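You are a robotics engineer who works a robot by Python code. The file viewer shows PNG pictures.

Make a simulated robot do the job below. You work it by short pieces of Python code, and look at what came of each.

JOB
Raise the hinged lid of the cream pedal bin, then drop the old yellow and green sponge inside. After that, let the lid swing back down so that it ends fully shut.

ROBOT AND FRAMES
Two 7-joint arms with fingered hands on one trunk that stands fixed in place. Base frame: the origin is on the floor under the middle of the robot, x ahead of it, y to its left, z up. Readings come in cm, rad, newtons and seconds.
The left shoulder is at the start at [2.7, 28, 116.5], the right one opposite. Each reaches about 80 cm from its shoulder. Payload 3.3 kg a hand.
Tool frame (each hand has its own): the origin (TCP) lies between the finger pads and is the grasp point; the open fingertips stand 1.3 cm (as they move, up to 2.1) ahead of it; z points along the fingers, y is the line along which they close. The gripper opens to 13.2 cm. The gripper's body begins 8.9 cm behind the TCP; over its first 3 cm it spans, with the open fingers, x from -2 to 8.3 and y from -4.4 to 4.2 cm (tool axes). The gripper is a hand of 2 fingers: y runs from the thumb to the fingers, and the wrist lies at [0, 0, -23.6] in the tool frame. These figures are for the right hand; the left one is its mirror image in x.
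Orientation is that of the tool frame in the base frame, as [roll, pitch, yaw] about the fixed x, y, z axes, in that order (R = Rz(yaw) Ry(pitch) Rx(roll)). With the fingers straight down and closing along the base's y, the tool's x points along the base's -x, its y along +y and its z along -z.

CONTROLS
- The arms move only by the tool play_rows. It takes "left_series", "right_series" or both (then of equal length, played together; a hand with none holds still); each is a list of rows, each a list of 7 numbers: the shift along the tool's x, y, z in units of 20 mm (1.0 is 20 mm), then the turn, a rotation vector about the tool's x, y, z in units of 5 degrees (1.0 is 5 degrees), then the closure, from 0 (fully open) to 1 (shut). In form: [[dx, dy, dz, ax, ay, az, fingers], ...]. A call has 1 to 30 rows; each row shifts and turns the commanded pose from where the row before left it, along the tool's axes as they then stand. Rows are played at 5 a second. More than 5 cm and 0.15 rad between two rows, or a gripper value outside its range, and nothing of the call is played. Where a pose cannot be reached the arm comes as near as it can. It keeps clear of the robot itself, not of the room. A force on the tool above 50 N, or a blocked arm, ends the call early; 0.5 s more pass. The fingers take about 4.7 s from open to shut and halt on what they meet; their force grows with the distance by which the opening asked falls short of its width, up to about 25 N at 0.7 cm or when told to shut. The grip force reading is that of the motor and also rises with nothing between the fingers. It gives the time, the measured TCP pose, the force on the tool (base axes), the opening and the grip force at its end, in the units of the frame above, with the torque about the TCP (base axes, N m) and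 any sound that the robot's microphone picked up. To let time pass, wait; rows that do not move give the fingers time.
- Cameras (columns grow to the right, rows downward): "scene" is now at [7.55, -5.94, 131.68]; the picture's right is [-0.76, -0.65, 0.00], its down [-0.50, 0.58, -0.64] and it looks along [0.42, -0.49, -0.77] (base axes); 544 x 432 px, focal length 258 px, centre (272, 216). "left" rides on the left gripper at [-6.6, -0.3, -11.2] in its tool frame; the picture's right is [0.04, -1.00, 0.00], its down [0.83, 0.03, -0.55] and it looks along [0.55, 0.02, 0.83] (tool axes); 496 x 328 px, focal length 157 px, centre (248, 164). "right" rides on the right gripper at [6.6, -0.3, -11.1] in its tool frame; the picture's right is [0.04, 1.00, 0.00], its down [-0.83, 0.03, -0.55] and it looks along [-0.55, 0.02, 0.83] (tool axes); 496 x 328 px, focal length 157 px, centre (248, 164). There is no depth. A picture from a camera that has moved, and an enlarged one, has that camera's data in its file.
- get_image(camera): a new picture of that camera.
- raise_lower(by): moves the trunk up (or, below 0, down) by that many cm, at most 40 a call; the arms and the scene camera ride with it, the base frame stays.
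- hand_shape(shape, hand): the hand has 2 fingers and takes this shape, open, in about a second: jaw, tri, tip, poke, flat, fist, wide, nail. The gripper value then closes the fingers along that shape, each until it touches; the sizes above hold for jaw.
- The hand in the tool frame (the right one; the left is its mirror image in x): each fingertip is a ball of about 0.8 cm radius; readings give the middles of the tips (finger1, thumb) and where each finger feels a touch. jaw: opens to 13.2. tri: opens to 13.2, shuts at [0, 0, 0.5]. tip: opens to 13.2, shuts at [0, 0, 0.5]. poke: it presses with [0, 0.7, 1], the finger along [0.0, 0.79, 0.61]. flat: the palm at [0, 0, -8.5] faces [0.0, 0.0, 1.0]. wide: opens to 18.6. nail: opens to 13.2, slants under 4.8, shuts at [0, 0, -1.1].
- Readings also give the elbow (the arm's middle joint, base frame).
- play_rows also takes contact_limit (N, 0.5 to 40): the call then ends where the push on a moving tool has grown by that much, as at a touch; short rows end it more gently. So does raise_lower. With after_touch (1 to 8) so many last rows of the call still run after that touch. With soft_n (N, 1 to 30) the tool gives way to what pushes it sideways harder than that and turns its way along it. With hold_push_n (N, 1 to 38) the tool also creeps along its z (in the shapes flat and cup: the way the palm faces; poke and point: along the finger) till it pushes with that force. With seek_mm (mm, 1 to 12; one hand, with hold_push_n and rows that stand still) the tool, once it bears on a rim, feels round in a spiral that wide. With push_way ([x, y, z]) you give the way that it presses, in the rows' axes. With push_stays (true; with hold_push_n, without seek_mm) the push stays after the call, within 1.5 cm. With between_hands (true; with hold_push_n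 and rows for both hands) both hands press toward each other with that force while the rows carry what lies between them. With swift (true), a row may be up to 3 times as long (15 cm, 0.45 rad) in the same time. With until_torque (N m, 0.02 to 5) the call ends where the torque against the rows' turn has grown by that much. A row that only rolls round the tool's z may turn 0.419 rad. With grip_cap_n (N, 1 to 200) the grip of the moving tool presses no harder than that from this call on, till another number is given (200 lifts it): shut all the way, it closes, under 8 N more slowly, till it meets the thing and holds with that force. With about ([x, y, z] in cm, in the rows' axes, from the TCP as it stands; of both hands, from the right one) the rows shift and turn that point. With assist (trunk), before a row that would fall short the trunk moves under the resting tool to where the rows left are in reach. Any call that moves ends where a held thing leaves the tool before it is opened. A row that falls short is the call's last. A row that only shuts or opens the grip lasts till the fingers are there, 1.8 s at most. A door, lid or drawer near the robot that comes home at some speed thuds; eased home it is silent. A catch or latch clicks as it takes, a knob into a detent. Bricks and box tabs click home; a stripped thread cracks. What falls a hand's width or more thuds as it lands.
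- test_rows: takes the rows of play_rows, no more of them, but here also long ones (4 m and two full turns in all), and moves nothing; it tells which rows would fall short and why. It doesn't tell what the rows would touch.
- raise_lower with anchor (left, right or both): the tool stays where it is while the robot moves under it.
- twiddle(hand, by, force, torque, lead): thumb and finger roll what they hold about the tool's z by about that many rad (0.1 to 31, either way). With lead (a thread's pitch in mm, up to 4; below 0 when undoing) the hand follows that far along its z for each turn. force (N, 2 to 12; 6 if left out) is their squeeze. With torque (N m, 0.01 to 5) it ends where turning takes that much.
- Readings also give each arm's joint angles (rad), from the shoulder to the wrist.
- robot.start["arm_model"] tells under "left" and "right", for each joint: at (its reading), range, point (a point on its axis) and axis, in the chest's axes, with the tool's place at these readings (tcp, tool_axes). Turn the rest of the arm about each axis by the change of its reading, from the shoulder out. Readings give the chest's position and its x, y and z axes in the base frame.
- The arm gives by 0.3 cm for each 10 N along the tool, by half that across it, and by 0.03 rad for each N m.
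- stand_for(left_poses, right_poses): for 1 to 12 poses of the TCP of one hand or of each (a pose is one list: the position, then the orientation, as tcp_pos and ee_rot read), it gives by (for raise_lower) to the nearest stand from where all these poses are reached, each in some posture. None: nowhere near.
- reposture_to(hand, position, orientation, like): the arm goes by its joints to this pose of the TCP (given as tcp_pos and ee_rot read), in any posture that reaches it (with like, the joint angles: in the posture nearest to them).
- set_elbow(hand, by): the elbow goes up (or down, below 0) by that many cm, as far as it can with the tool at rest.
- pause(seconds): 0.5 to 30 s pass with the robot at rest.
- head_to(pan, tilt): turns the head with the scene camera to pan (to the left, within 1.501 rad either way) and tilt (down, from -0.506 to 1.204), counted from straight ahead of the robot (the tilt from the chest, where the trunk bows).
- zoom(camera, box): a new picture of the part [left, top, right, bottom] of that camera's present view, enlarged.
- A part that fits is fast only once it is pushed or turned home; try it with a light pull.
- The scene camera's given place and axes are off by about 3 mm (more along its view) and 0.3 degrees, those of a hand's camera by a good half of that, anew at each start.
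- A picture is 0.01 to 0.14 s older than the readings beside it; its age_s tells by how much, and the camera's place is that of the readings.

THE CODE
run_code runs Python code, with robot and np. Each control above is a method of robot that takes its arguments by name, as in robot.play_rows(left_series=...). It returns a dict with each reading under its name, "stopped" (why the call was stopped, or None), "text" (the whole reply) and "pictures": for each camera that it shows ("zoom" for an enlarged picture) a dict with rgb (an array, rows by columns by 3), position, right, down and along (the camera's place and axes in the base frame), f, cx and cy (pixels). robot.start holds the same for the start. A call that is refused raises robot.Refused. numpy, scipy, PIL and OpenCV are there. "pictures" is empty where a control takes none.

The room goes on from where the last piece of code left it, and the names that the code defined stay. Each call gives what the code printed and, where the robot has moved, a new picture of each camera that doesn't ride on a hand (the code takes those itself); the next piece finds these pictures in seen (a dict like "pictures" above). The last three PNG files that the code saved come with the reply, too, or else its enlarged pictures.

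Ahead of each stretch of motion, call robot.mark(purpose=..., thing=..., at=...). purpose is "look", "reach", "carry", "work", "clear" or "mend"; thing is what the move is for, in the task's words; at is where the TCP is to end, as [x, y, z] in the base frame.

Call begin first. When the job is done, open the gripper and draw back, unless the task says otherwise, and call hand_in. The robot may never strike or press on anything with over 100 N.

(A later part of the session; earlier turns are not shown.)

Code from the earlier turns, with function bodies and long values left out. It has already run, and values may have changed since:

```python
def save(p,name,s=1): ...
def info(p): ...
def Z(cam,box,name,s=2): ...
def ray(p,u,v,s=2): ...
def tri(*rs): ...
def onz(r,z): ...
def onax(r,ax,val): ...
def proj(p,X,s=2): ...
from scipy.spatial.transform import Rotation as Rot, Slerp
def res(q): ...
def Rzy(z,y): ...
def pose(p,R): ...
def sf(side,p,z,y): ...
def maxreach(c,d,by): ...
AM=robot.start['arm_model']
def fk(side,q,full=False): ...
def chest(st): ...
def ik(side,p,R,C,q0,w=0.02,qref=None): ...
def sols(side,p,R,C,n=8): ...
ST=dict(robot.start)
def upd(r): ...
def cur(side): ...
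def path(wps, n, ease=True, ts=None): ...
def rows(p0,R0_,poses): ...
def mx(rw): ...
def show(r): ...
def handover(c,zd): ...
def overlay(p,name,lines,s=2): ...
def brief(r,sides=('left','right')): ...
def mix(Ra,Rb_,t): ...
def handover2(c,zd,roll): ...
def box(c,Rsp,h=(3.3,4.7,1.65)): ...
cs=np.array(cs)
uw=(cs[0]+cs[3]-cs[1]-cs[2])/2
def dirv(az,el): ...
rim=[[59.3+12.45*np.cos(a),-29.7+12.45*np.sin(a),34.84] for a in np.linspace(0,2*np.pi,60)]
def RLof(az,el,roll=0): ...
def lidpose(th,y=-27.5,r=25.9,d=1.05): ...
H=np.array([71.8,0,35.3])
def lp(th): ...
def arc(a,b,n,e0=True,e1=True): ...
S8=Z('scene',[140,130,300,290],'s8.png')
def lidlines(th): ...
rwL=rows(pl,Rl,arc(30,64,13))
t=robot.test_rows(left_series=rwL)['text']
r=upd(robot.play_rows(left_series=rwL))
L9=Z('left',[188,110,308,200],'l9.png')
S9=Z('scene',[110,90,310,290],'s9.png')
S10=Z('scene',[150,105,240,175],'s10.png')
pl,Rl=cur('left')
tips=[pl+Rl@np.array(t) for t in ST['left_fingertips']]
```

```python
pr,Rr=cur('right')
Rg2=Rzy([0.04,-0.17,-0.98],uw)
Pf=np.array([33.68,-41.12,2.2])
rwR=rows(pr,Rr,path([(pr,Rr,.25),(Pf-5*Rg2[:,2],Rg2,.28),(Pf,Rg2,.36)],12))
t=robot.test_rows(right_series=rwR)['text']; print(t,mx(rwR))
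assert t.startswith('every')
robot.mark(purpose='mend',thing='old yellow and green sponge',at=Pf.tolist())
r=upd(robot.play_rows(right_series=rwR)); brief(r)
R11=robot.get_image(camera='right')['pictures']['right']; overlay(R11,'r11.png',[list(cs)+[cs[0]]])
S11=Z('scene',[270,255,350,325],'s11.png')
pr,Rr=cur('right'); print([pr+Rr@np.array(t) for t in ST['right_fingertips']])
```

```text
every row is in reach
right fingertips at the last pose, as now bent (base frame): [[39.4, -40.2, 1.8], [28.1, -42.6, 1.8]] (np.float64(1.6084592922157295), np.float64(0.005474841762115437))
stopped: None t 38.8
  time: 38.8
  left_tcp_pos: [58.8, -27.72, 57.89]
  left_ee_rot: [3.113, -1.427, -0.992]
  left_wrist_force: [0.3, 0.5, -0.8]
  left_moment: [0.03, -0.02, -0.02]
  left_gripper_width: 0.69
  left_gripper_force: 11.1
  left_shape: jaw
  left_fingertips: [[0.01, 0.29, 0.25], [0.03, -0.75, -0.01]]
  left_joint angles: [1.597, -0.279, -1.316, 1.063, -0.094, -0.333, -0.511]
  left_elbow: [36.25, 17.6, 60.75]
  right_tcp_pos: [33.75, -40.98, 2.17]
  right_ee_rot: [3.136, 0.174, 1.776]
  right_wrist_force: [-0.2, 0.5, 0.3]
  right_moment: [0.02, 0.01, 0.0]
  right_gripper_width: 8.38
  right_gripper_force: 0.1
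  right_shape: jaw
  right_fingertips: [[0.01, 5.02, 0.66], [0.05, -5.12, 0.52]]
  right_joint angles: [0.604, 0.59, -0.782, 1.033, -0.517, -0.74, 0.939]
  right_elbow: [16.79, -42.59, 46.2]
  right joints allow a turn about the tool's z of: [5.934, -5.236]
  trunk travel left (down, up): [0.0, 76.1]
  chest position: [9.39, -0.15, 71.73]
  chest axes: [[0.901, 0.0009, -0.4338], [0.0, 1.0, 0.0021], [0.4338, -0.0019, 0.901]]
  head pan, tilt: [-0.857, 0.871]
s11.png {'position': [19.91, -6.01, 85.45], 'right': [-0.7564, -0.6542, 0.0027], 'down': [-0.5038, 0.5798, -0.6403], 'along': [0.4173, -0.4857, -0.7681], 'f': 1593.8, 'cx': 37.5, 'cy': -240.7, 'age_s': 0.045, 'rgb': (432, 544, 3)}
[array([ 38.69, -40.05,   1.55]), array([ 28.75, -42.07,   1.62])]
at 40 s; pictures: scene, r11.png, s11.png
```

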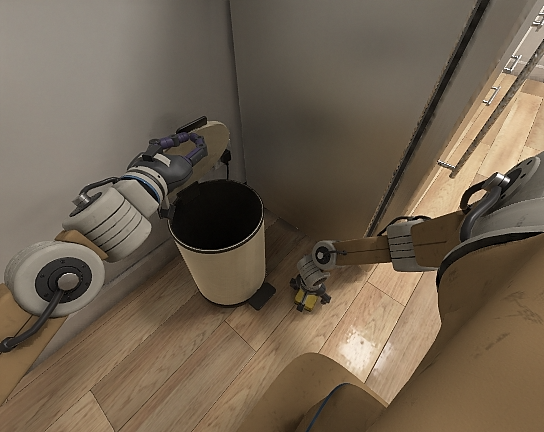

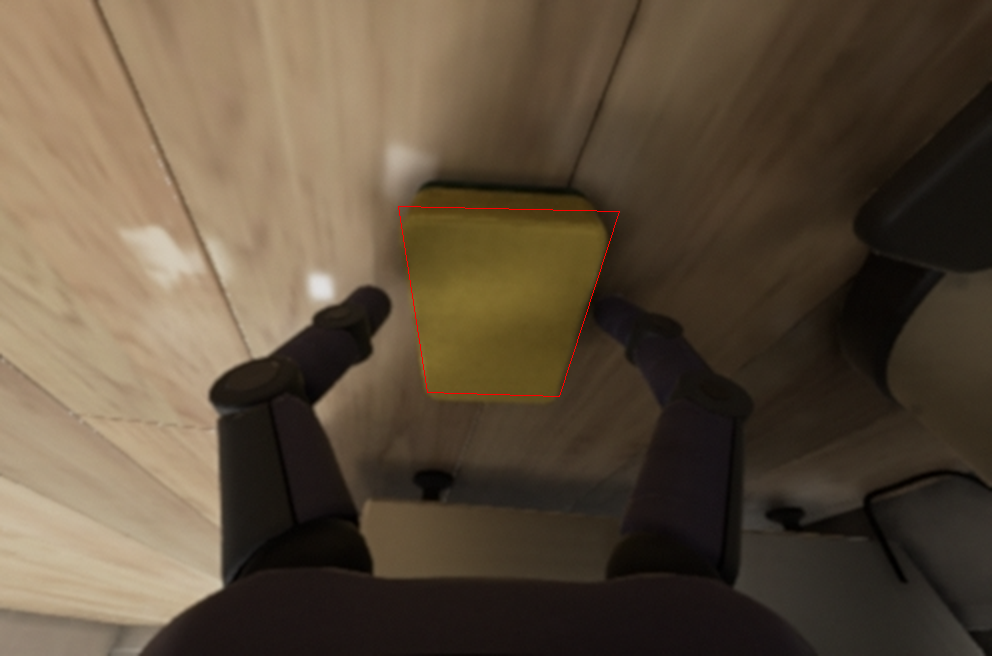

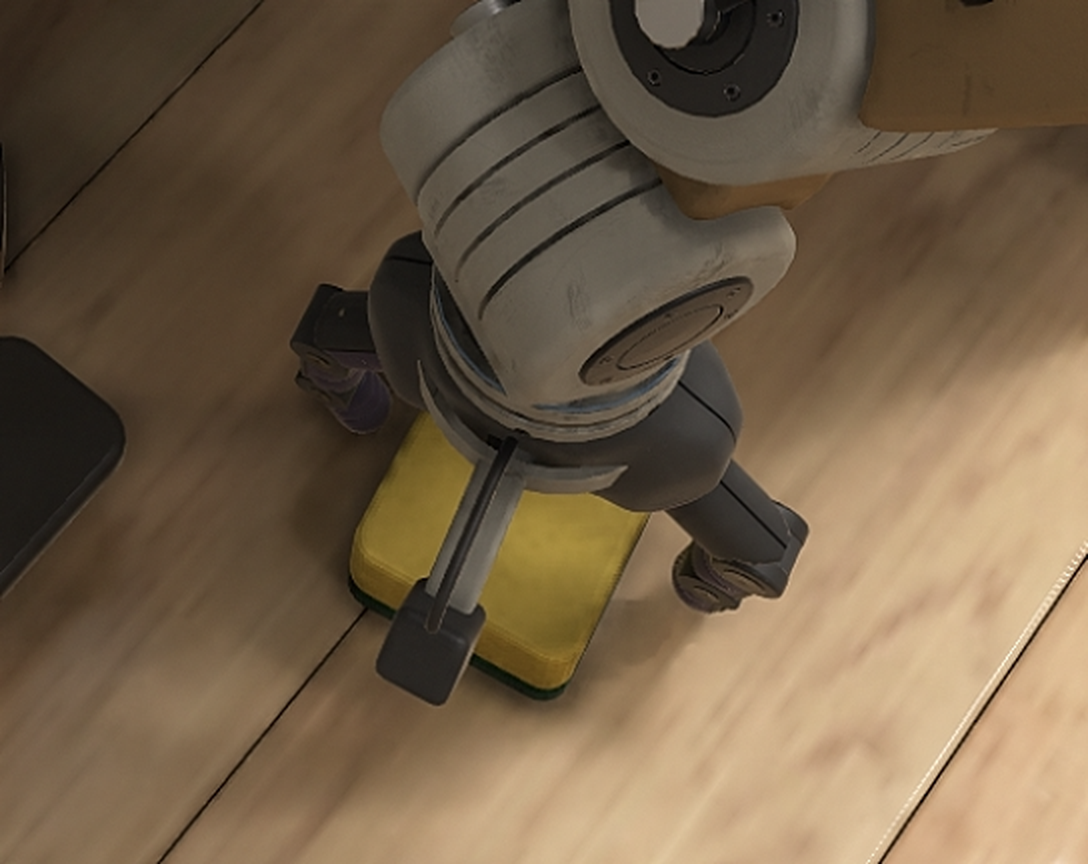

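```python
g=0.63
rwR=rows(pr,Rr,[(pr+[0.05,-0.25,0.05],Rr,0.45)])+[[0,0,0,0,0,0,g]]*3
r=upd(robot.play_rows(right_series=rwR,grip_cap_n=4)); brief(r,['right'])
R12=robot.get_image(camera='right')['pictures']['right']; save(R12,'r12.png',2)
S12=Z('scene',[270,255,350,325],'s12.png')
```

```text
stopped: None t 44.5
  time: 44.5
  right_tcp_pos: [33.75, -41.54, 2.25]
  right_ee_rot: [3.136, 0.175, 1.773]
  right_wrist_force: [0.4, -0.8, -0.3]
  right_mean force: [-0.07, -0.04, 0.1]
  right_moment: [-0.03, -0.04, -0.01]
  right_gripper_width: 5.0
  right_gripper_force: 3.6
  right_shape: jaw
  right_fingertips: [[-0.04, 3.2, 0.42], [0.02, -3.28, 0.44]]
  right_joint angles: [0.609, 0.592, -0.78, 1.018, -0.517, -0.73, 0.932]
  right_elbow: [16.97, -42.61, 46.67]
  right joints allow a turn about the tool's z of: [5.934, -5.236]
  trunk travel left (down, up): [0.0, 76.1]
  chest position: [9.39, -0.15, 71.73]
  chest axes: [[0.901, 0.0009, -0.4338], [0.0, 1.0, 0.0022], [0.4338, -0.0019, 0.901]]
  head pan, tilt: [-0.857, 0.871]
s12.png {'position': [19.92, -6.01, 85.45], 'right': [-0.7564, -0.6542, 0.0027], 'down': [-0.5038, 0.5798, -0.6403], 'along': [0.4173, -0.4857, -0.7681], 'f': 1593.8, 'cx': 37.5, 'cy': -240.7, 'age_s': 0.04, 'rgb': (432, 544, 3)}
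at 46 s; pictures: scene, r12.png, s12.png
```

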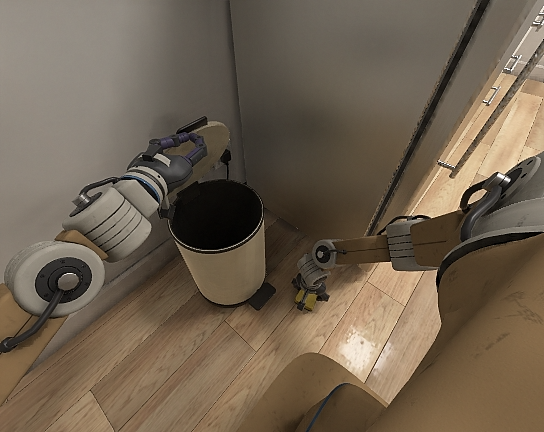

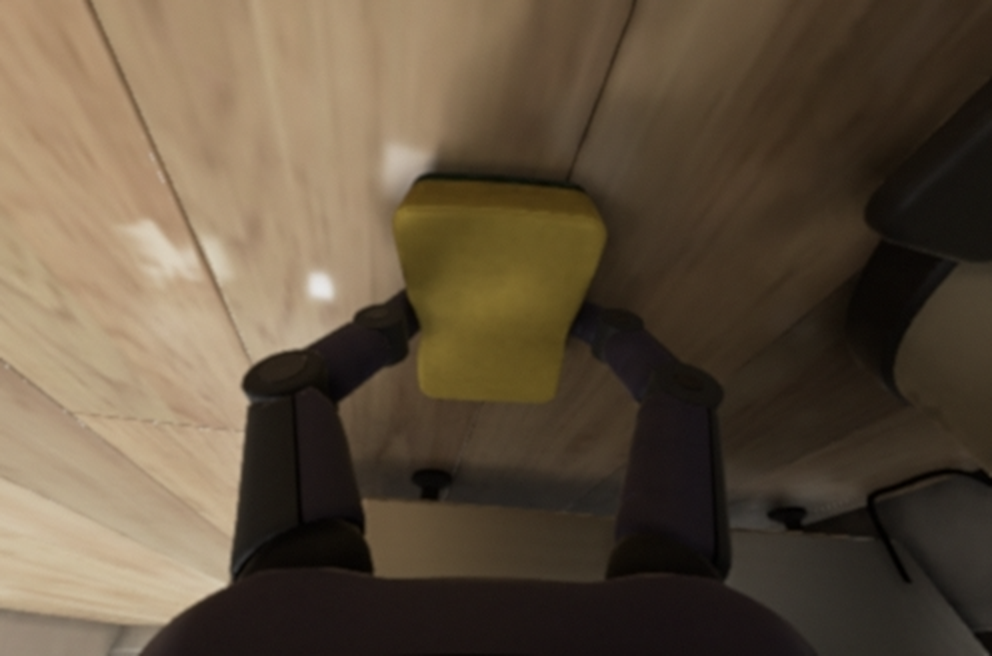

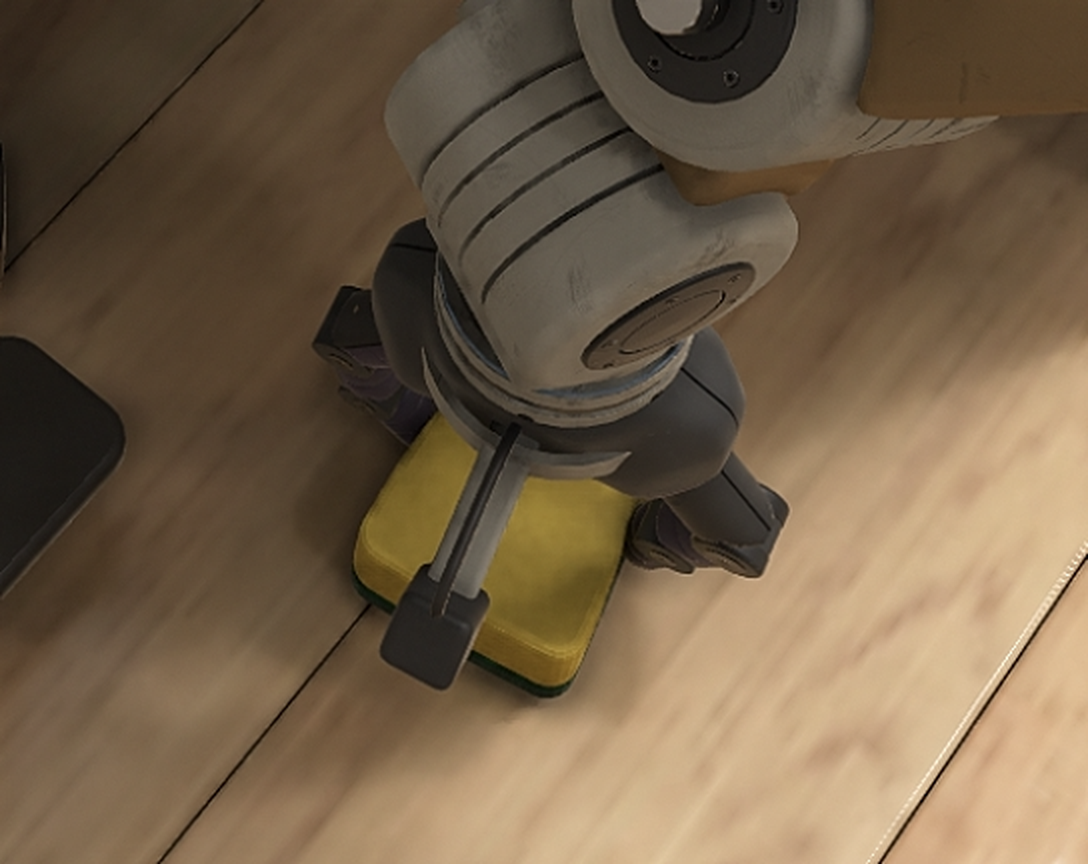

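```python
pr,Rr=cur('right'); C=chest(ST)
zd=dirv(8,36); Rd=Rzy(zd,np.cross([0,0,1],zd)); Pd=np.array([57.5,-30.5,38.])
wps=[(pr,Rr,g),(pr+[0.3,0,5],Rr,g),([38,-42.5,22],mix(Rr,Rd,0.45),g),([42.5,-42.5,35],mix(Rr,Rd,0.85),g),([47.5,-40,42.5],Rd,g),([53.5,-34,42.3],Rd,g),(Pd,Rd,g)]
N=30
pR=path(wps,N); rwR=rows(pr,Rr,pR); print(mx(rwR))
print(robot.test_rows(right_series=rwR)['text'])
q=np.array(ST['right_joint angles'])
for i,(p,R,_) in enumerate(pR):
    q,e,pts=ik('right',p,R,C,q)
    if i%2: print(i,p,q,round(e,2),'el',pts[3],'wr',pts[5],round(np.linalg.norm(pts[5]-pts[1]),1))
```

```text
(np.float64(3.208325651218247), np.float64(0.10723383690027995))
every row is in reach
right fingertips at the last pose, as now bent (base frame): [[57.4, -27.0, 37.8], [58.3, -33.6, 37.8]]
1 [ 33.82 -41.54   4.01] [ 0.59  0.63 -0.75  1.1  -0.58 -0.77  0.98] 0.0 el [ 16.56 -43.53  46.88] wr [ 32.87 -37.54  27.29] 49.9
3 [ 34.07 -41.54   7.41] [ 0.55  0.7  -0.67  1.29 -0.72 -0.86  1.09] 0.0 el [ 15.66 -45.34  47.93] wr [ 33.02 -37.5   30.67] 47.0
5 [ 34.79 -41.73  11.73] [ 0.49  0.83 -0.72  1.58 -0.67 -0.95  1.05] 0.0 el [ 14.02 -48.36  50.22] wr [ 31.01 -36.72  34.51] 42.6
7 [ 35.99 -42.12  15.9 ] [ 0.47  0.98 -0.8   1.8  -0.51 -1.01  0.92] 0.0 el [ 13.29 -51.08  53.14] wr [ 29.23 -36.66  37.88] 38.9
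9 [ 37.35 -42.45  19.96] [ 0.46  1.12 -0.9   1.97 -0.24 -1.02  0.67] 0.0 el [ 12.84 -53.31  56.39] wr [ 27.69 -37.14  40.87] 35.7
11 [ 38.64 -42.5   24.15] [ 0.42  1.24 -0.97  2.1   0.08 -0.99  0.33] 0.0 el [ 12.25 -54.89  59.45] wr [ 26.27 -37.95  43.77] 32.9
13 [ 39.93 -42.5   28.35] [ 0.37  1.36 -1.    2.2   0.34 -0.9   0.03] 0.0 el [ 11.81 -56.04  62.5 ] wr [ 25.15 -39.26  46.51] 30.5
15 [ 41.44 -42.5   32.56] [ 0.34  1.49 -1.01  2.26  0.46 -0.75 -0.15] 0.0 el [ 11.93 -56.9   66.15] wr [ 24.68 -41.08  49.16] 29.0
17 [ 43.47 -42.29  37.15] [ 0.37  1.63 -0.98  2.31  0.45 -0.63 -0.19] 0.0 el [ 12.43 -57.28  70.37] wr [ 25.42 -42.76  52.4 ] 27.9
19 [ 46.46 -40.67  42.04] [ 0.44  1.72 -0.86  2.35  0.28 -0.58 -0.13] 0.0 el [ 12.76 -57.19  73.26] wr [ 27.69 -42.78  56.26] 26.8
21 [ 50.03 -37.69  42.46] [ 0.57  1.52 -0.72  2.31 -0.05 -0.66 -0.08] 0.0 el [ 13.41 -57.07  68.11] wr [ 31.09 -40.35  56.36] 27.8
23 [ 53.41 -34.08  42.31] [ 0.78  1.27 -0.71  2.25 -0.36 -0.79 -0.03] 0.0 el [ 16.27 -55.37  62.02] wr [ 34.48 -36.74  56.2 ] 29.2
25 [ 55.57 -32.13  40.9 ] [ 0.83  1.13 -0.73  2.17 -0.39 -0.83 -0.09] 0.0 el [ 18.19 -53.6   58.77] wr [ 36.63 -34.79  54.8 ] 31.2
27 [ 56.89 -31.    39.02] [ 0.84  1.04 -0.77  2.09 -0.32 -0.84 -0.2 ] 0.0 el [ 19.01 -52.21  56.66] wr [ 37.95 -33.66  52.91] 33.1
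29 [ 57.5 -30.5  38. ] [ 0.83  1.   -0.79  2.04 -0.27 -0.83 -0.26] 0.0 el [ 19.35 -51.5   55.72] wr [ 38.56 -33.16  51.9 ] 34.1
at 48 s; pictures: scene
```

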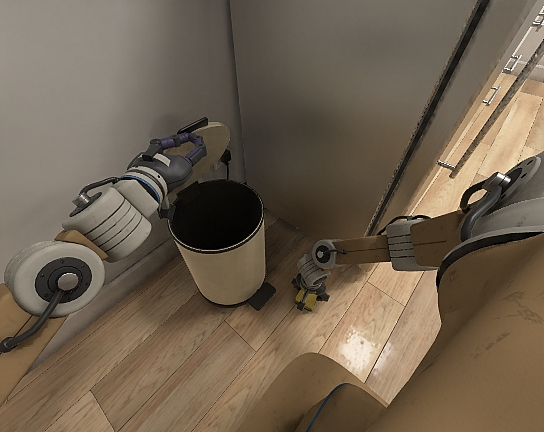

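```python
def RRof(az,el,roll=0):
    zd=dirv(az,el); return Rzy(zd,np.cross([0,0,1],zd))@Rot.from_euler('z',np.radians(roll)).as_matrix()
def sim(pR,verbose=False):
    q=np.array(ST['right_joint angles']); md=99; mw=99
    for i,(p,R,_) in enumerate(pR):
        q,e,pts=ik('right',p,R,C,q); d=np.hypot(max(0,22.5-pts[3][0]),pts[3][1]+60); md=min(md,d); mw=min(mw,np.linalg.norm(pts[5]-pts[1]))
        if verbose and i%3==2: print(i,p,q,round(e,2),'el',pts[3],'wr',pts[5],round(d,1),'bin',round(np.hypot(p[0]-59.3,p[1]+29.7)-12.4,1))
    return md,mw
Rm_=RRof(-30,42); Rd=RRof(-12,36); Pd=np.array([57.5,-31,38.])
wps=[(pr,Rr,g),(pr+[0.3,0,5],Rr,g),([38,-42,22],mix(Rr,Rm_,0.5),g),([42.5,-42,35],mix(Rr,Rm_,0.9),g),([47,-40,42.3],Rm_,g),([53.5,-34.5,42.3],mix(Rm_,Rd,0.7),g),(Pd,Rd,g)]
pR=path(wps,30); rwR=rows(pr,Rr,pR); print(mx(rwR),sim(pR,True))
print(robot.test_rows(right_series=rwR)['text'])
```

```text
2 [ 33.88 -41.54   5.15] [ 0.58  0.65 -0.72  1.17 -0.62 -0.81  1.01] 0.0 el [ 16.21 -44.2   47.24] wr [ 32.93 -37.54  28.42] 17.0 bin 15.6
5 [ 34.74 -41.63  11.37] [ 0.51  0.78 -0.68  1.53 -0.75 -1.    1.13] 0.0 el [ 14.62 -47.24  49.27] wr [ 31.99 -36.06  34.17] 15.0 bin 14.9
8 [ 36.82 -41.93  18.32] [ 0.5   0.88 -0.67  1.84 -0.86 -1.2   1.14] 0.0 el [ 14.25 -49.44  51.36] wr [ 30.72 -34.28  39.84] 13.4 bin 13.2
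11 [ 38.98 -42.    25.25] [ 0.42  0.85 -0.42  2.07 -1.15 -1.39  1.12] 0.0 el [ 12.9  -49.11  50.83] wr [ 29.55 -33.18  45.05] 14.5 bin 11.4
14 [ 41.3  -42.    32.14] [ 0.24  0.61  0.04  2.28 -1.21 -1.5   0.61] 0.0 el [  8.78 -44.78  47.14] wr [ 28.77 -32.85  49.97] 20.5 bin 9.4
17 [ 44.34 -41.46  39.25] [ 0.26  0.26  0.31  2.43 -0.84 -1.56 -0.31] 0.0 el [  8.26 -36.26  43.1 ] wr [ 29.87 -32.51  55.65] 27.7 bin 6.6
20 [ 48.75 -38.75  42.3 ] [ 0.41  0.23  0.22  2.4  -0.82 -1.6  -0.42] 0.0 el [ 12.73 -35.41  42.8 ] wr [ 32.7  -30.84  57.74] 26.5 bin 1.5
23 [ 53.88 -34.17  42.25] [ 0.6   0.48 -0.08  2.25 -0.96 -1.48 -0.05] 0.0 el [ 17.56 -41.17  45.77] wr [ 35.96 -28.76  56.69] 19.5 bin -5.4
26 [ 56.48 -31.9   39.73] [ 1.1   0.91 -0.99  2.12 -0.57 -1.34  0.33] 0.0 el [ 24.1  -49.54  56.22] wr [ 38.01 -27.48  53.8 ] 10.5 bin -8.8
29 [ 57.5 -31.   38. ] [ 1.35  0.93 -1.43  2.05 -0.24 -1.28  0.26] 0.0 el [ 26.49 -49.78  59.18] wr [ 38.8  -27.02  51.89] 10.2 bin -10.2
(np.float64(2.8981608631451428), np.float64(0.08341400341466772)) (np.float64(10.110017990624748), np.float64(24.362170931877))
every row is in reach
right fingertips at the last pose, as now bent (base frame): [[58.6, -27.7, 37.8], [57.2, -34.2, 37.8]]
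at 50 s; pictures: scene
```

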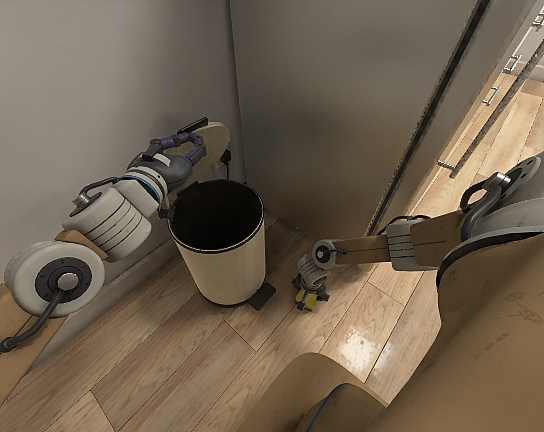

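```python
Rm_=RRof(-24,33); Rd=RRof(-13,33); Pd=np.array([57.5,-31,38.5])
wps=[(pr,Rr,g),(pr+[0.3,0,5],Rr,g),([38.5,-42,22],mix(Rr,Rm_,0.5),g),([43.5,-42,35],mix(Rr,Rm_,0.9),g),([48,-40,42.5],Rm_,g)]
pR=path(wps,22); rwR=rows(pr,Rr,pR)
pR2=path([wps[-1],([53.5,-34.5,42.3],mix(Rm_,Rd,0.7),g),(Pd,Rd,g)],11)
print(mx(rwR),sim(pR+pR2,True))
t=robot.test_rows(right_series=rwR)['text']; print(t)
assert t.startswith('every') and sim(pR+pR2)[0]>9.5
robot.mark(purpose='carry',thing='old yellow and green sponge',at=Pd.tolist())
r=upd(robot.play_rows(right_series=rwR)); brief(r)
R13=robot.get_image(camera='right')['pictures']['right']; overlay(R13,'r13.png',[rim])
```

```text
2 [ 33.93 -41.54   5.85] [ 0.57  0.67 -0.71  1.21 -0.65 -0.83  1.04] 0.0 el [ 16.03 -44.58  47.46] wr [ 32.98 -37.54  29.13] 16.7 bin 15.6
5 [ 35.22 -41.69  12.85] [ 0.5   0.82 -0.73  1.63 -0.67 -1.06  1.09] 0.0 el [ 14.23 -48.11  50.  ] wr [ 31.13 -35.25  35.22] 14.5 bin 14.5
8 [ 37.72 -41.97  19.81] [ 0.59  0.99 -0.94  1.93 -0.48 -1.26  0.96] 0.0 el [ 15.03 -51.21  53.63] wr [ 29.32 -33.46  40.2 ] 11.5 bin 12.4
11 [ 40.15 -42.    26.76] [ 1.28  1.14 -1.81  2.15 -0.26 -1.4   1.01] 0.0 el [ 21.32 -53.33  60.61] wr [ 27.78 -32.72  44.64] 6.8 bin 10.4
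14 [ 42.84 -42.    33.58] [ 1.75  1.08 -2.19  2.3  -0.7  -1.51  1.39] 0.0 el [ 25.6  -52.69  65.27] wr [ 26.91 -33.08  48.59] 7.3 bin 8.1
17 [ 45.88 -41.2   39.3 ] [ 1.81  1.2  -2.09  2.4  -0.55 -1.51  1.02] 0.0 el [ 23.23 -54.29  67.03] wr [ 28.4  -32.83  52.82] 5.7 bin 5.3
20 [ 47.76 -40.13  42.16] [ 1.78  1.24 -2.01  2.43 -0.25 -1.5   0.63] 0.0 el [ 22.05 -54.82  67.09] wr [ 29.72 -32.03  55.1 ] 5.2 bin 3.2
23 [ 49.45 -38.48  42.49] [ 1.74  1.2  -1.97  2.4  -0.1  -1.49  0.46] 0.0 el [ 23.04 -54.29  66.48] wr [ 31.08 -31.03  55.36] 5.7 bin 0.8
26 [ 52.85 -35.11  42.35] [ 1.59  1.11 -1.82  2.31  0.15 -1.44  0.13] 0.0 el [ 24.63 -52.94  64.09] wr [ 33.92 -29.22  55.22] 7.1 bin -4.0
29 [ 55.92 -32.32  40.64] [ 1.46  0.99 -1.68  2.17  0.24 -1.38 -0.03] 0.0 el [ 26.2  -50.94  61.14] wr [ 36.72 -27.4   53.52] 9.1 bin -8.1
32 [ 57.5 -31.   38.5] [ 1.49  0.92 -1.76  2.06  0.27 -1.32 -0.01] 0.0 el [ 27.79 -49.52  60.57] wr [ 38.19 -26.54  51.38] 10.5 bin -10.2
(np.float64(2.4743986792559665), np.float64(0.09751828420217963)) (np.float64(5.176870372035051), np.float64(24.951910394953895))
every row is in reach
right fingertips at the last pose, as now bent (base frame): [[49.7, -37.0, 42.4], [47.0, -43.1, 42.4]]
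Traceback (most recent call last):
  File "code34", line 8, in <module>
    assert t.startswith('every') and sim(pR+pR2)[0]>9.5
           ^^^^^^^^^^^^^^^^^^^^^^^^^^^^^^^^^^^^^^^^^^^^
AssertionError
at 50 s; pictures: scene
```

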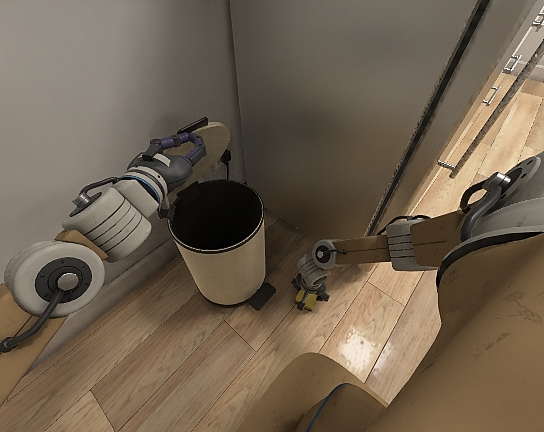

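```python
def worst(pR):
    S=C[0]+C[1]@np.array(AM['right']['point'][1]); out=[]
    for p,R,_ in pR:
        W=p-23.6*R[:,2]; d=np.linalg.norm(W-S); u=(W-S)/d; a=(29.2**2-22.9**2+d*d)/(2*d); rad=np.sqrt(max(0,29.2**2-a*a))
        v=np.cross(u,[0,1,0]); v/=np.linalg.norm(v); w=np.cross(u,v); an=np.linspace(0,2*np.pi,72)[:,None]
        E=S+a*u+rad*(np.cos(an)*v+np.sin(an)*w)
        out.append(np.hypot(np.maximum(0,22.5-E[:,0]),E[:,1]+60).min())
    return np.array(out)
Rm_=RRof(-10,16); Rd=RRof(-5,32); Pd=np.array([57.5,-30.5,38.5])
wps=[(pr,Rr,g),(pr+[0.3,0,4],Rr,g),([38,-39,21],mix(Rr,Rm_,0.55),g),([41,-36,34],mix(Rr,Rm_,0.92),g),([44.5,-34,42.3],Rm_,g)]
pR=path(wps,24); rwR=rows(pr,Rr,pR)
pR2=path([wps[-1],([52,-32,42.8],mix(Rm_,Rd,0.6),g),(Pd,Rd,g)],11)
print(mx(rwR),sim(pR+pR2,True)); print(worst(pR+pR2))
t=robot.test_rows(right_series=rwR)['text']; print(t)
print(robot.test_rows(right_series=rows(pr,Rr,(pR+pR2)[::2]))['text'])
```

```text
2 [ 34.01 -41.54   5.86] [ 0.57  0.66 -0.71  1.21 -0.65 -0.82  1.04] 0.0 el [ 16.09 -44.55  47.45] wr [ 33.06 -37.54  29.13] 16.7 bin 15.5
5 [ 35.02 -41.16  11.33] [ 0.51  0.83 -0.89  1.61 -0.4  -1.05  0.97] 0.0 el [ 14.08 -48.14  50.01] wr [ 29.71 -34.45  33.36] 14.5 bin 14.5
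8 [ 36.53 -40.13  16.1 ] [ 0.79  0.95 -1.59  1.81  0.4  -1.21  0.58] 0.0 el [ 17.47 -49.99  52.83] wr [ 26.23 -31.68  35.62] 11.2 bin 12.6
11 [ 38.1  -38.92  21.42] [ 0.54  0.78 -1.49  1.85  1.44 -0.99 -0.61] 0.0 el [ 13.3  -46.62  48.56] wr [ 23.09 -30.22  37.47] 16.2 bin 10.7
14 [ 39.53 -37.41  28.12] [ 0.24  0.74 -1.15  2.04  1.44 -0.61 -1.07] 0.0 el [  7.41 -45.83  48.07] wr [ 20.54 -29.97  40.05] 20.7 bin 8.8
17 [ 41.37 -35.73  35.14] [ 0.22  0.82 -1.16  2.21  1.44 -0.41 -1.3 ] 0.0 el [  7.1  -47.55  49.56] wr [ 19.75 -30.6   43.2 ] 19.8 bin 6.5
20 [ 43.46 -34.52  40.16] [ 0.25  0.82 -1.12  2.37  1.44 -0.44 -1.51] 0.0 el [  7.97 -47.67  49.54] wr [ 21.29 -30.21  47.13] 19.1 bin 4.2
23 [ 44.5 -34.   42.3] [ 0.28  0.82 -1.1   2.43  1.43 -0.47 -1.59] 0.0 el [  8.65 -47.56  49.36] wr [ 22.12 -30.06  48.82] 18.6 bin 3.0
26 [ 48.29 -33.    42.73] [ 0.44  0.78 -1.04  2.41  1.38 -0.74 -1.63] 0.0 el [ 12.19 -46.88  48.69] wr [ 26.41 -29.68  51.04] 16.7 bin -0.9
29 [ 52.83 -31.78  42.69] [ 0.65  0.8  -1.01  2.31  1.17 -1.04 -1.45] 0.0 el [ 16.78 -47.16  49.69] wr [ 31.82 -29.27  53.23] 14.1 bin -5.6
32 [ 56.56 -30.76  39.73] [ 0.71  0.82 -0.89  2.13  0.54 -1.1  -0.89] 0.0 el [ 18.3  -47.92  50.88] wr [ 36.34 -28.85  51.83] 12.8 bin -9.5
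(np.float64(2.495173986351366), np.float64(0.10257979153991492)) (np.float64(11.052004700560916), np.float64(24.974846972942863))
[21.09 19.12 17.16 15.47 14.29 13.58 13.17 12.95 12.83 12.74 12.57 12.33
 12.03 11.69 11.33 10.92 10.44  9.94  9.51  9.19  8.96  8.81  8.72  8.67
  8.68  8.63  8.78  8.97  9.23  9.57 10.07 10.67 11.26 11.66 11.86]
every row is in reach
right fingertips at the last pose, as now bent (base frame): [[45.5, -30.7, 42.3], [44.4, -37.3, 42.3]]
every row is in reach
right fingertips at the last pose, as now bent (base frame): [[58.2, -27.1, 38.4], [57.6, -33.7, 38.4]]
at 50 s; pictures: scene
```

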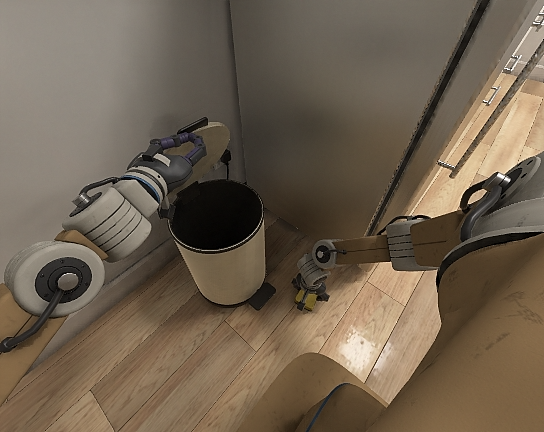

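```python
robot.mark(purpose='carry',thing='old yellow and green sponge',at=Pd.tolist())
r=upd(robot.play_rows(right_series=rwR)); brief(r)
R13=robot.get_image(camera='right')['pictures']['right']; overlay(R13,'r13.png',[rim])
S13=Z('scene',[130,100,330,290],'s13.png')
```

```text
stopped: None t 57.2
  time: 57.2
  left_tcp_pos: [58.78, -27.72, 57.89]
  left_ee_rot: [3.114, -1.427, -0.992]
  left_wrist_force: [-1.2, -1.1, 0.5]
  left_moment: [0.05, 0.01, -0.01]
  left_gripper_width: 0.81
  left_gripper_force: 2.9
  left_shape: jaw
  left_fingertips: [[0.02, 0.28, 0.11], [0.03, -0.81, 0.13]]
  left_joint angles: [1.597, -0.281, -1.316, 1.059, -0.094, -0.332, -0.511]
  left_elbow: [36.11, 17.56, 60.75]
  right_tcp_pos: [44.43, -33.87, 42.44]
  right_ee_rot: [-3.13, 1.292, 2.986]
  right_wrist_force: [-0.3, -1.0, -0.3]
  right_moment: [-0.03, 0.01, -0.01]
  right_gripper_width: 4.94
  right_gripper_force: 2.0
  right_shape: jaw
  right_fingertips: [[0.01, 3.27, 0.52], [0.03, -3.38, 0.53]]
  right_joint angles: [-0.18, 0.34, -0.278, 2.445, 0.613, -0.478, -1.597]
  right_elbow: [-3.26, -37.08, 46.86]
  right joints allow a turn about the tool's z of: [4.538, -1.396]
  trunk travel left (down, up): [0.0, 76.1]
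  chest position: [9.27, -0.0, 71.81]
  chest axes: [[0.9014, 0.0007, -0.433], [0.0, 1.0, 0.0017], [0.433, -0.0016, 0.9014]]
  head pan, tilt: [-0.857, 0.871]
s13.png {'position': [19.84, -5.98, 85.47], 'right': [-0.7564, -0.6541, 0.0023], 'down': [-0.5032, 0.5796, -0.641], 'along': [0.418, -0.486, -0.7675], 'f': 587.2, 'cx': 367.5, 'cy': 263.7, 'age_s': 0.052, 'rgb': (432, 544, 3)}
at 59 s; pictures: scene, r13.png, s13.png
```

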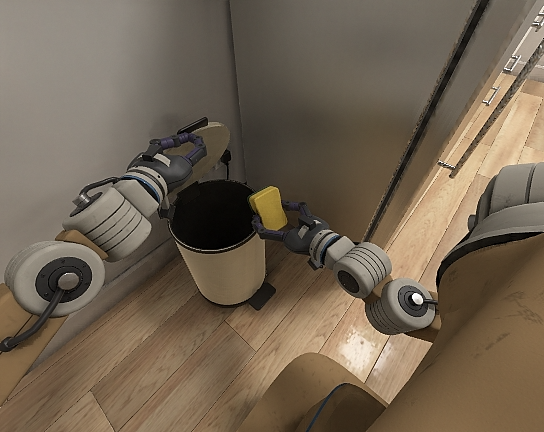

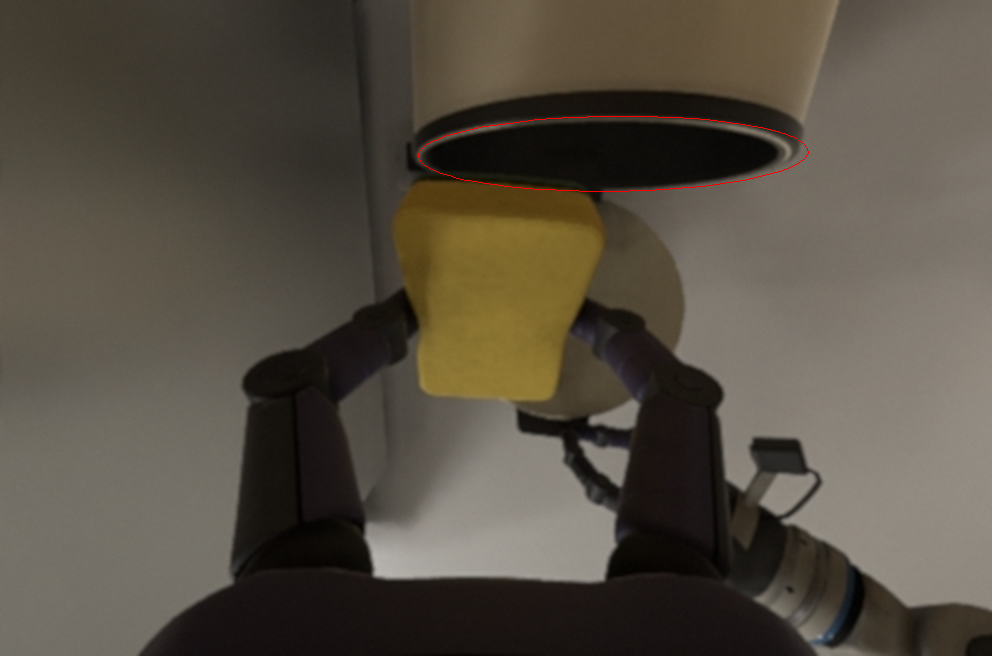

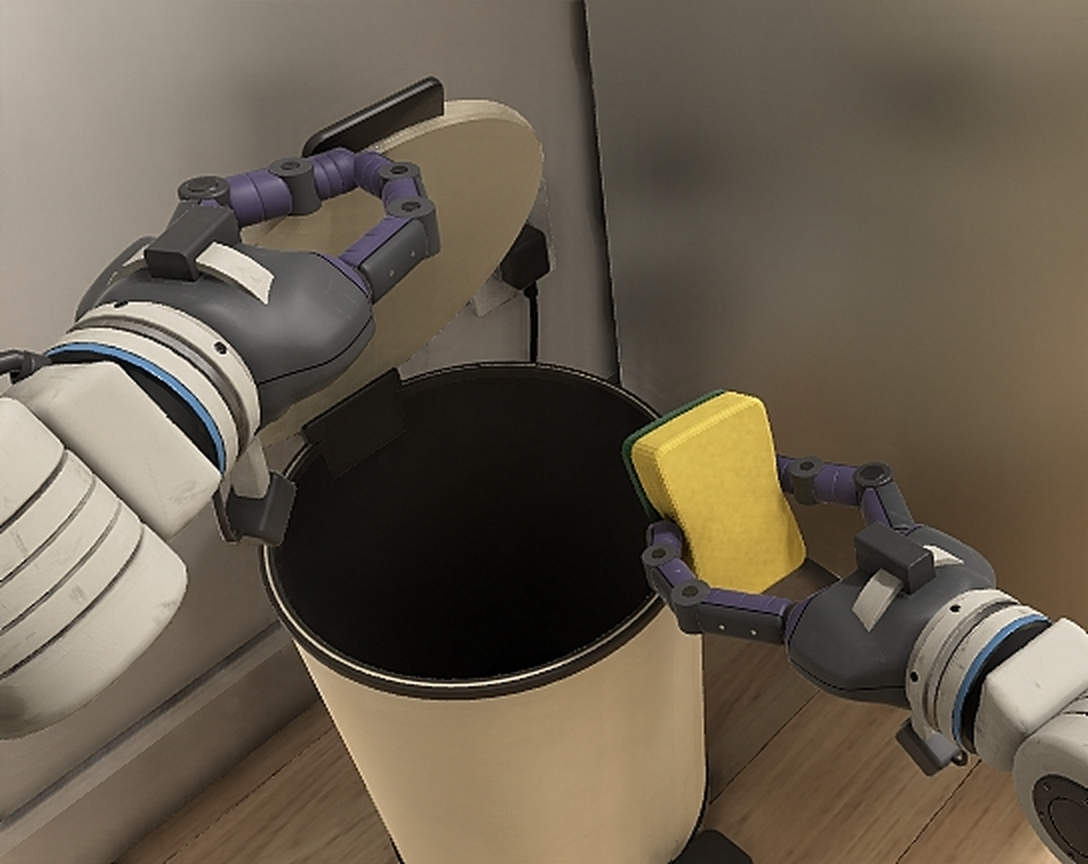

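```python
pr,Rr=cur('right')
Rd=RRof(-5,35); Pd=np.array([57.7,-30.2,38.8])
pR2=path([(pr,Rr,g),([52,-31.7,42.5],mix(Rr,Rd,0.6),g),(Pd,Rd,g)],11); rwR=rows(pr,Rr,pR2)
t=robot.test_rows(right_series=rwR)['text']; print(t,sim(pR2))
assert t.startswith('every')
r=upd(robot.play_rows(right_series=rwR)); brief(r,['right'])
S14=Z('scene',[130,100,330,290],'s14.png')
pr,Rr=cur('right')
if not r['stopped'] and np.linalg.norm(pr-Pd)<1:
    robot.mark(purpose='clear',thing='old yellow and green sponge',at=Pd.tolist())
    r=upd(robot.play_rows(right_series=[[0,0,0,0,0,0,0.36]]*2)); brief(r,['right'])
    R15=robot.get_image(camera='right')['pictures']['right']; save(R15,'r15.png',2)
    S15=Z('scene',[130,100,330,290],'s15.png')
```

```text
every row is in reach
right fingertips at the last pose, as now bent (base frame): [[58.5, -27.0, 38.5], [57.9, -33.6, 38.5]] (np.float64(27.281903041426972), np.float64(24.852781870197425))
stopped: None t 64.2
  time: 64.2
  right_tcp_pos: [57.89, -30.29, 38.89]
  right_ee_rot: [-3.139, 0.961, 3.054]
  right_wrist_force: [-0.5, -0.4, -0.5]
  right_moment: [-0.01, -0.01, 0.0]
  right_gripper_width: 4.94
  right_gripper_force: 2.3
  right_shape: jaw
  right_fingertips: [[0.01, 3.27, 0.52], [0.03, -3.38, 0.53]]
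  right_joint angles: [0.457, 0.223, -0.201, 2.091, 0.251, -1.133, -1.454]
  right_elbow: [14.16, -34.1, 42.34]
  right joints allow a turn about the tool's z of: [0.873, -4.014]
  trunk travel left (down, up): [0.0, 76.1]
  chest position: [9.44, -0.07, 71.75]
  chest axes: [[0.901, 0.0007, -0.4339], [0.0, 1.0, 0.0016], [0.4339, -0.0014, 0.901]]
  head pan, tilt: [-0.857, 0.871]
s14.png {'position': [19.93, -5.96, 85.45], 'right': [-0.7564, -0.6542, 0.0031], 'down': [-0.5038, 0.5795, -0.6406], 'along': [0.4172, -0.4861, -0.7679], 'f': 587.2, 'cx': 367.5, 'cy': 263.7, 'age_s': 0.039, 'rgb': (432, 544, 3)}
stopped: None t 66.6
  time: 66.6
  right_tcp_pos: [57.89, -30.28, 38.9]
  right_ee_rot: [-3.141, 0.961, 3.054]
  right_wrist_force: [-0.2, -0.2, -0.4]
  right_mean force: [0.06, 0.12, -0.15]
  right_moment: [0.0, -0.02, 0.0]
  right_gripper_width: 8.11
  right_gripper_force: 0.0
  right_shape: jaw
  right_fingertips: [[-0.05, 4.97, 0.5], [0.08, -5.1, 0.35]]
  right_joint angles: [0.456, 0.223, -0.199, 2.093, 0.251, -1.133, -1.454]
  right_elbow: [14.16, -34.1, 42.34]
  right joints allow a turn about the tool's z of: [0.873, -4.014]
  trunk travel left (down, up): [0.0, 76.1]
  chest position: [9.45, -0.07, 71.75]
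  chest axes: [[0.9009, 0.0007, -0.4339], [0.0, 1.0, 0.0016], [0.4339, -0.0014, 0.9009]]
  head pan, tilt: [-0.857, 0.871]
  heard: thud
s15.png {'position': [19.93, -5.96, 85.45], 'right': [-0.7564, -0.6542, 0.0031], 'down': [-0.5038, 0.5795, -0.6406], 'along': [0.4172, -0.4861, -0.7679], 'f': 587.2, 'cx': 367.5, 'cy': 263.7, 'age_s': 0.032, 'rgb': (432, 544, 3)}
at 67 s; pictures: scene, s14.png, r15.png, s15.png
```

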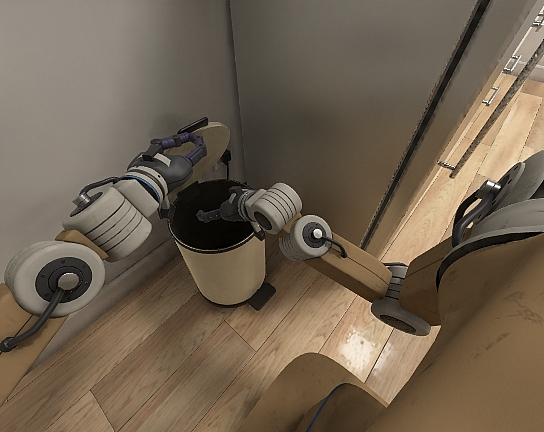

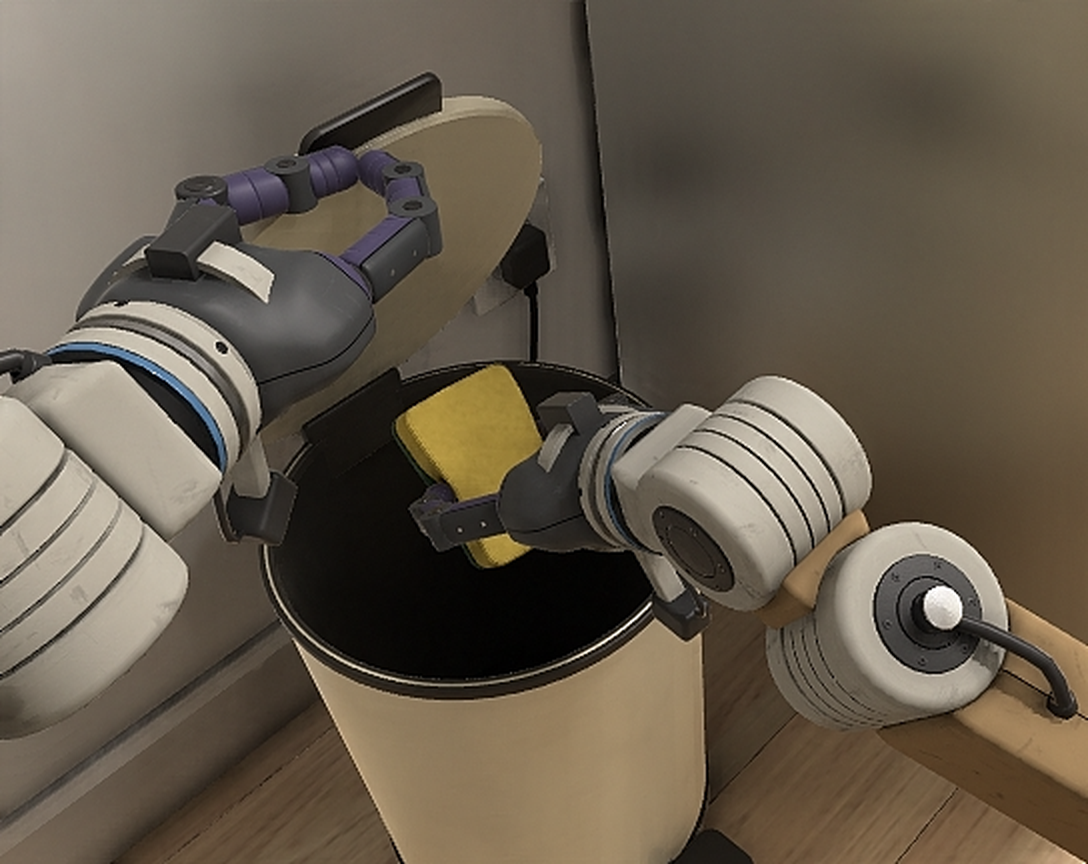

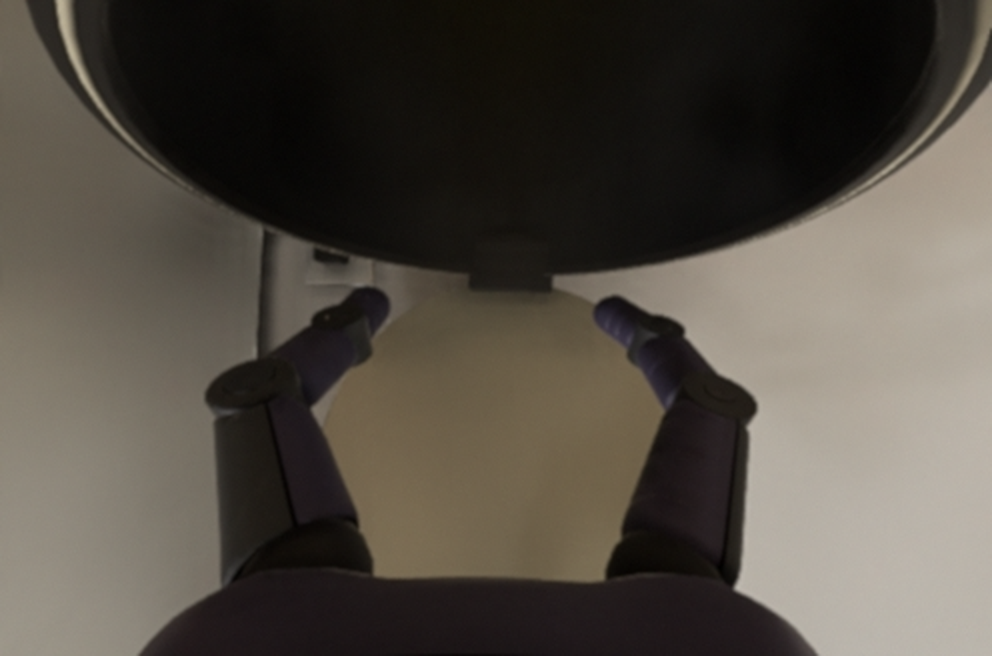

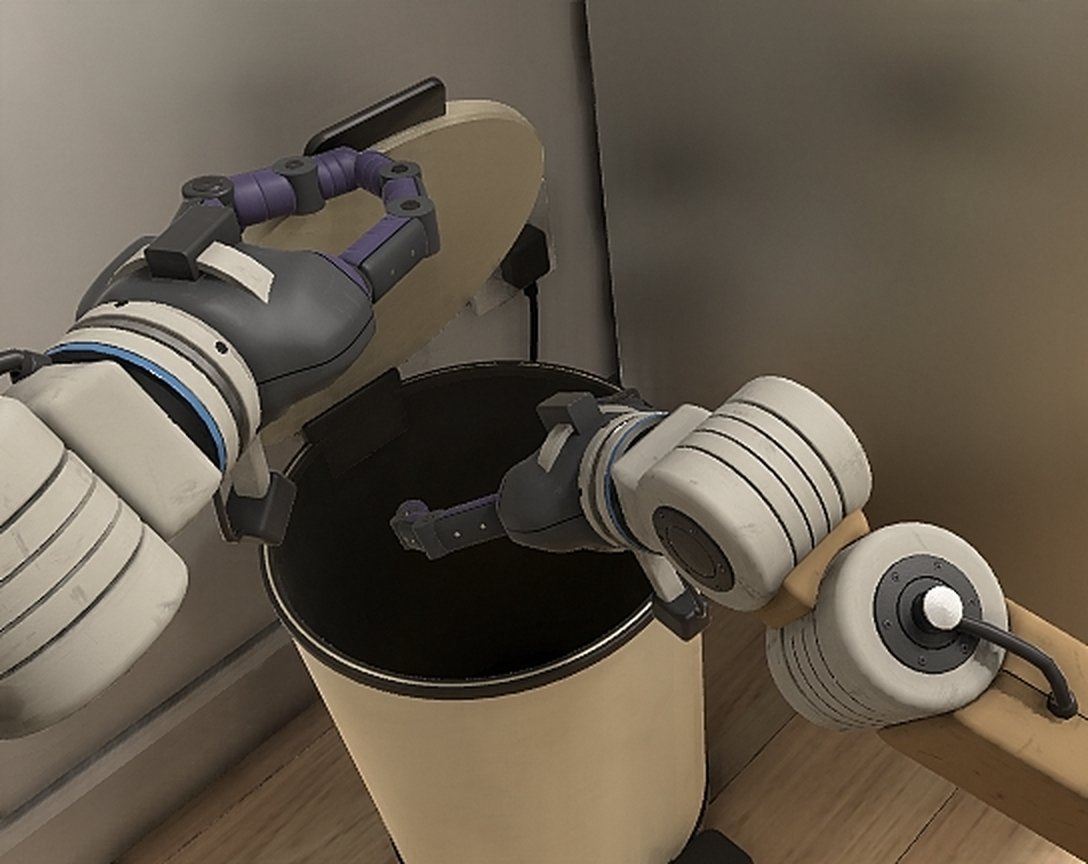

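```python
pr,Rr=cur('right')
Re=RRof(-10,24); Pe=np.array([34,-40,33.])
pR=path([(pr,Rr,.36),([45,-34.5,39.3],mix(Rr,Re,0.8),.2),(Pe,Re,0)],15); rwR=rows(pr,Rr,pR)
t=robot.test_rows(right_series=rwR)['text']; print(t,sim(pR,True),worst(pR).min())
assert t.startswith('every')
robot.mark(purpose='clear',thing='old yellow and green sponge',at=Pe.tolist())
r=upd(robot.play_rows(right_series=rwR)); brief(r)
L16=robot.get_image(camera='left')['pictures']['left']; save(L16,'l16.png',2)
for th in (63,64,65,66):
    Rm=Rot.from_euler('y',np.radians(th)).as_matrix()[np.ix_([0,2],[0,2])]
    print(th,[np.linalg.solve(np.eye(2)-Rm,np.array(b)-Rm@np.array(a)) for a,b in (([44.92,35.5],[60.35,59.05]),([47.44,35.26],[61.2,56.97]))])
```

```text
2 [ 53.47 -31.53  39.18] [ 0.28  0.25 -0.2   2.23  0.36 -1.05 -1.52] 0.0 el [  9.08 -34.72  42.63] wr [ 33.58 -29.3   51.74] 28.6 bin -6.3
5 [ 47.11 -33.68  39.3 ] [-0.01  0.29 -0.16  2.38  0.42 -0.83 -1.53] 0.0 el [  0.97 -35.86  44.66] wr [ 26.41 -30.64  50.3 ] 32.3 bin 0.4
8 [ 41.29 -36.1   38.47] [-0.31  0.38 -0.1   2.44  0.43 -0.59 -1.4 ] 0.0 el [ -5.66 -38.52  49.31] wr [ 20.24 -32.64  48.64] 35.4 bin 6.7
11 [ 36.16 -38.73  35.01] [-0.53  0.43 -0.05  2.32  0.43 -0.28 -1.26] 0.0 el [ -9.48 -40.12  53.86] wr [ 14.96 -35.07  44.8 ] 37.7 bin 12.4
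14 [ 34. -40.  33.] [-0.59  0.44 -0.04  2.23  0.43 -0.14 -1.2 ] 0.0 el [-10.35 -40.31  55.08] wr [ 12.74 -36.25  42.62] 38.3 bin 14.9
every row is in reach
right fingertips at the last pose, as now bent (base frame): [[35.2, -35.0, 32.7], [33.3, -44.9, 32.7]] (np.float64(27.51203399787992), np.float64(24.72462819009476)) 7.299952044368814
stopped: None t 70.3
  time: 70.3
  left_tcp_pos: [58.77, -27.73, 57.89]
  left_ee_rot: [3.114, -1.425, -0.993]
  left_wrist_force: [-0.2, -0.9, -0.2]
  left_moment: [-0.01, -0.01, -0.02]
  left_gripper_width: 0.81
  left_gripper_force: 11.1
  left_shape: jaw
  left_fingertips: [[-0.02, 0.57, 0.36], [0.0, -1.05, 0.21]]
  left_touch: [-, [0.53, -1.78, 0.72]]
  left_joint angles: [1.597, -0.281, -1.316, 1.059, -0.094, -0.33, -0.511]
  left_elbow: [35.95, 17.26, 60.79]
  right_tcp_pos: [33.79, -39.93, 32.98]
  right_ee_rot: [-3.135, 1.147, 2.976]
  right_wrist_force: [-0.3, -0.5, -0.1]
  right_moment: [0.02, 0.0, 0.0]
  right_gripper_width: 13.0
  right_gripper_force: 0.0
  right_shape: jaw
  right_fingertips: [[0.03, 7.36, 0.55], [0.05, -7.46, 0.37]]
  right_joint angles: [-0.597, 0.487, -0.093, 2.243, 0.508, -0.14, -1.199]
  right_elbow: [-9.94, -41.6, 55.11]
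  right joints allow a turn about the tool's z of: [4.189, -1.745]
  trunk travel left (down, up): [0.0, 76.1]
  chest position: [9.31, -0.1, 71.84]
  chest axes: [[0.9016, 0.0009, -0.4326], [0.0, 1.0, 0.002], [0.4326, -0.0018, 0.9016]]
  head pan, tilt: [-0.857, 0.871]
63 [array([71.85, 34.69]), array([72.03, 34.89])]
64 [array([71.48, 34.93]), array([71.69, 35.1 ])]
65 [array([71.12, 35.16]), array([71.36, 35.32])]
66 [array([70.77, 35.39]), array([71.04, 35.52])]
at 71 s; pictures: scene, l16.png
```

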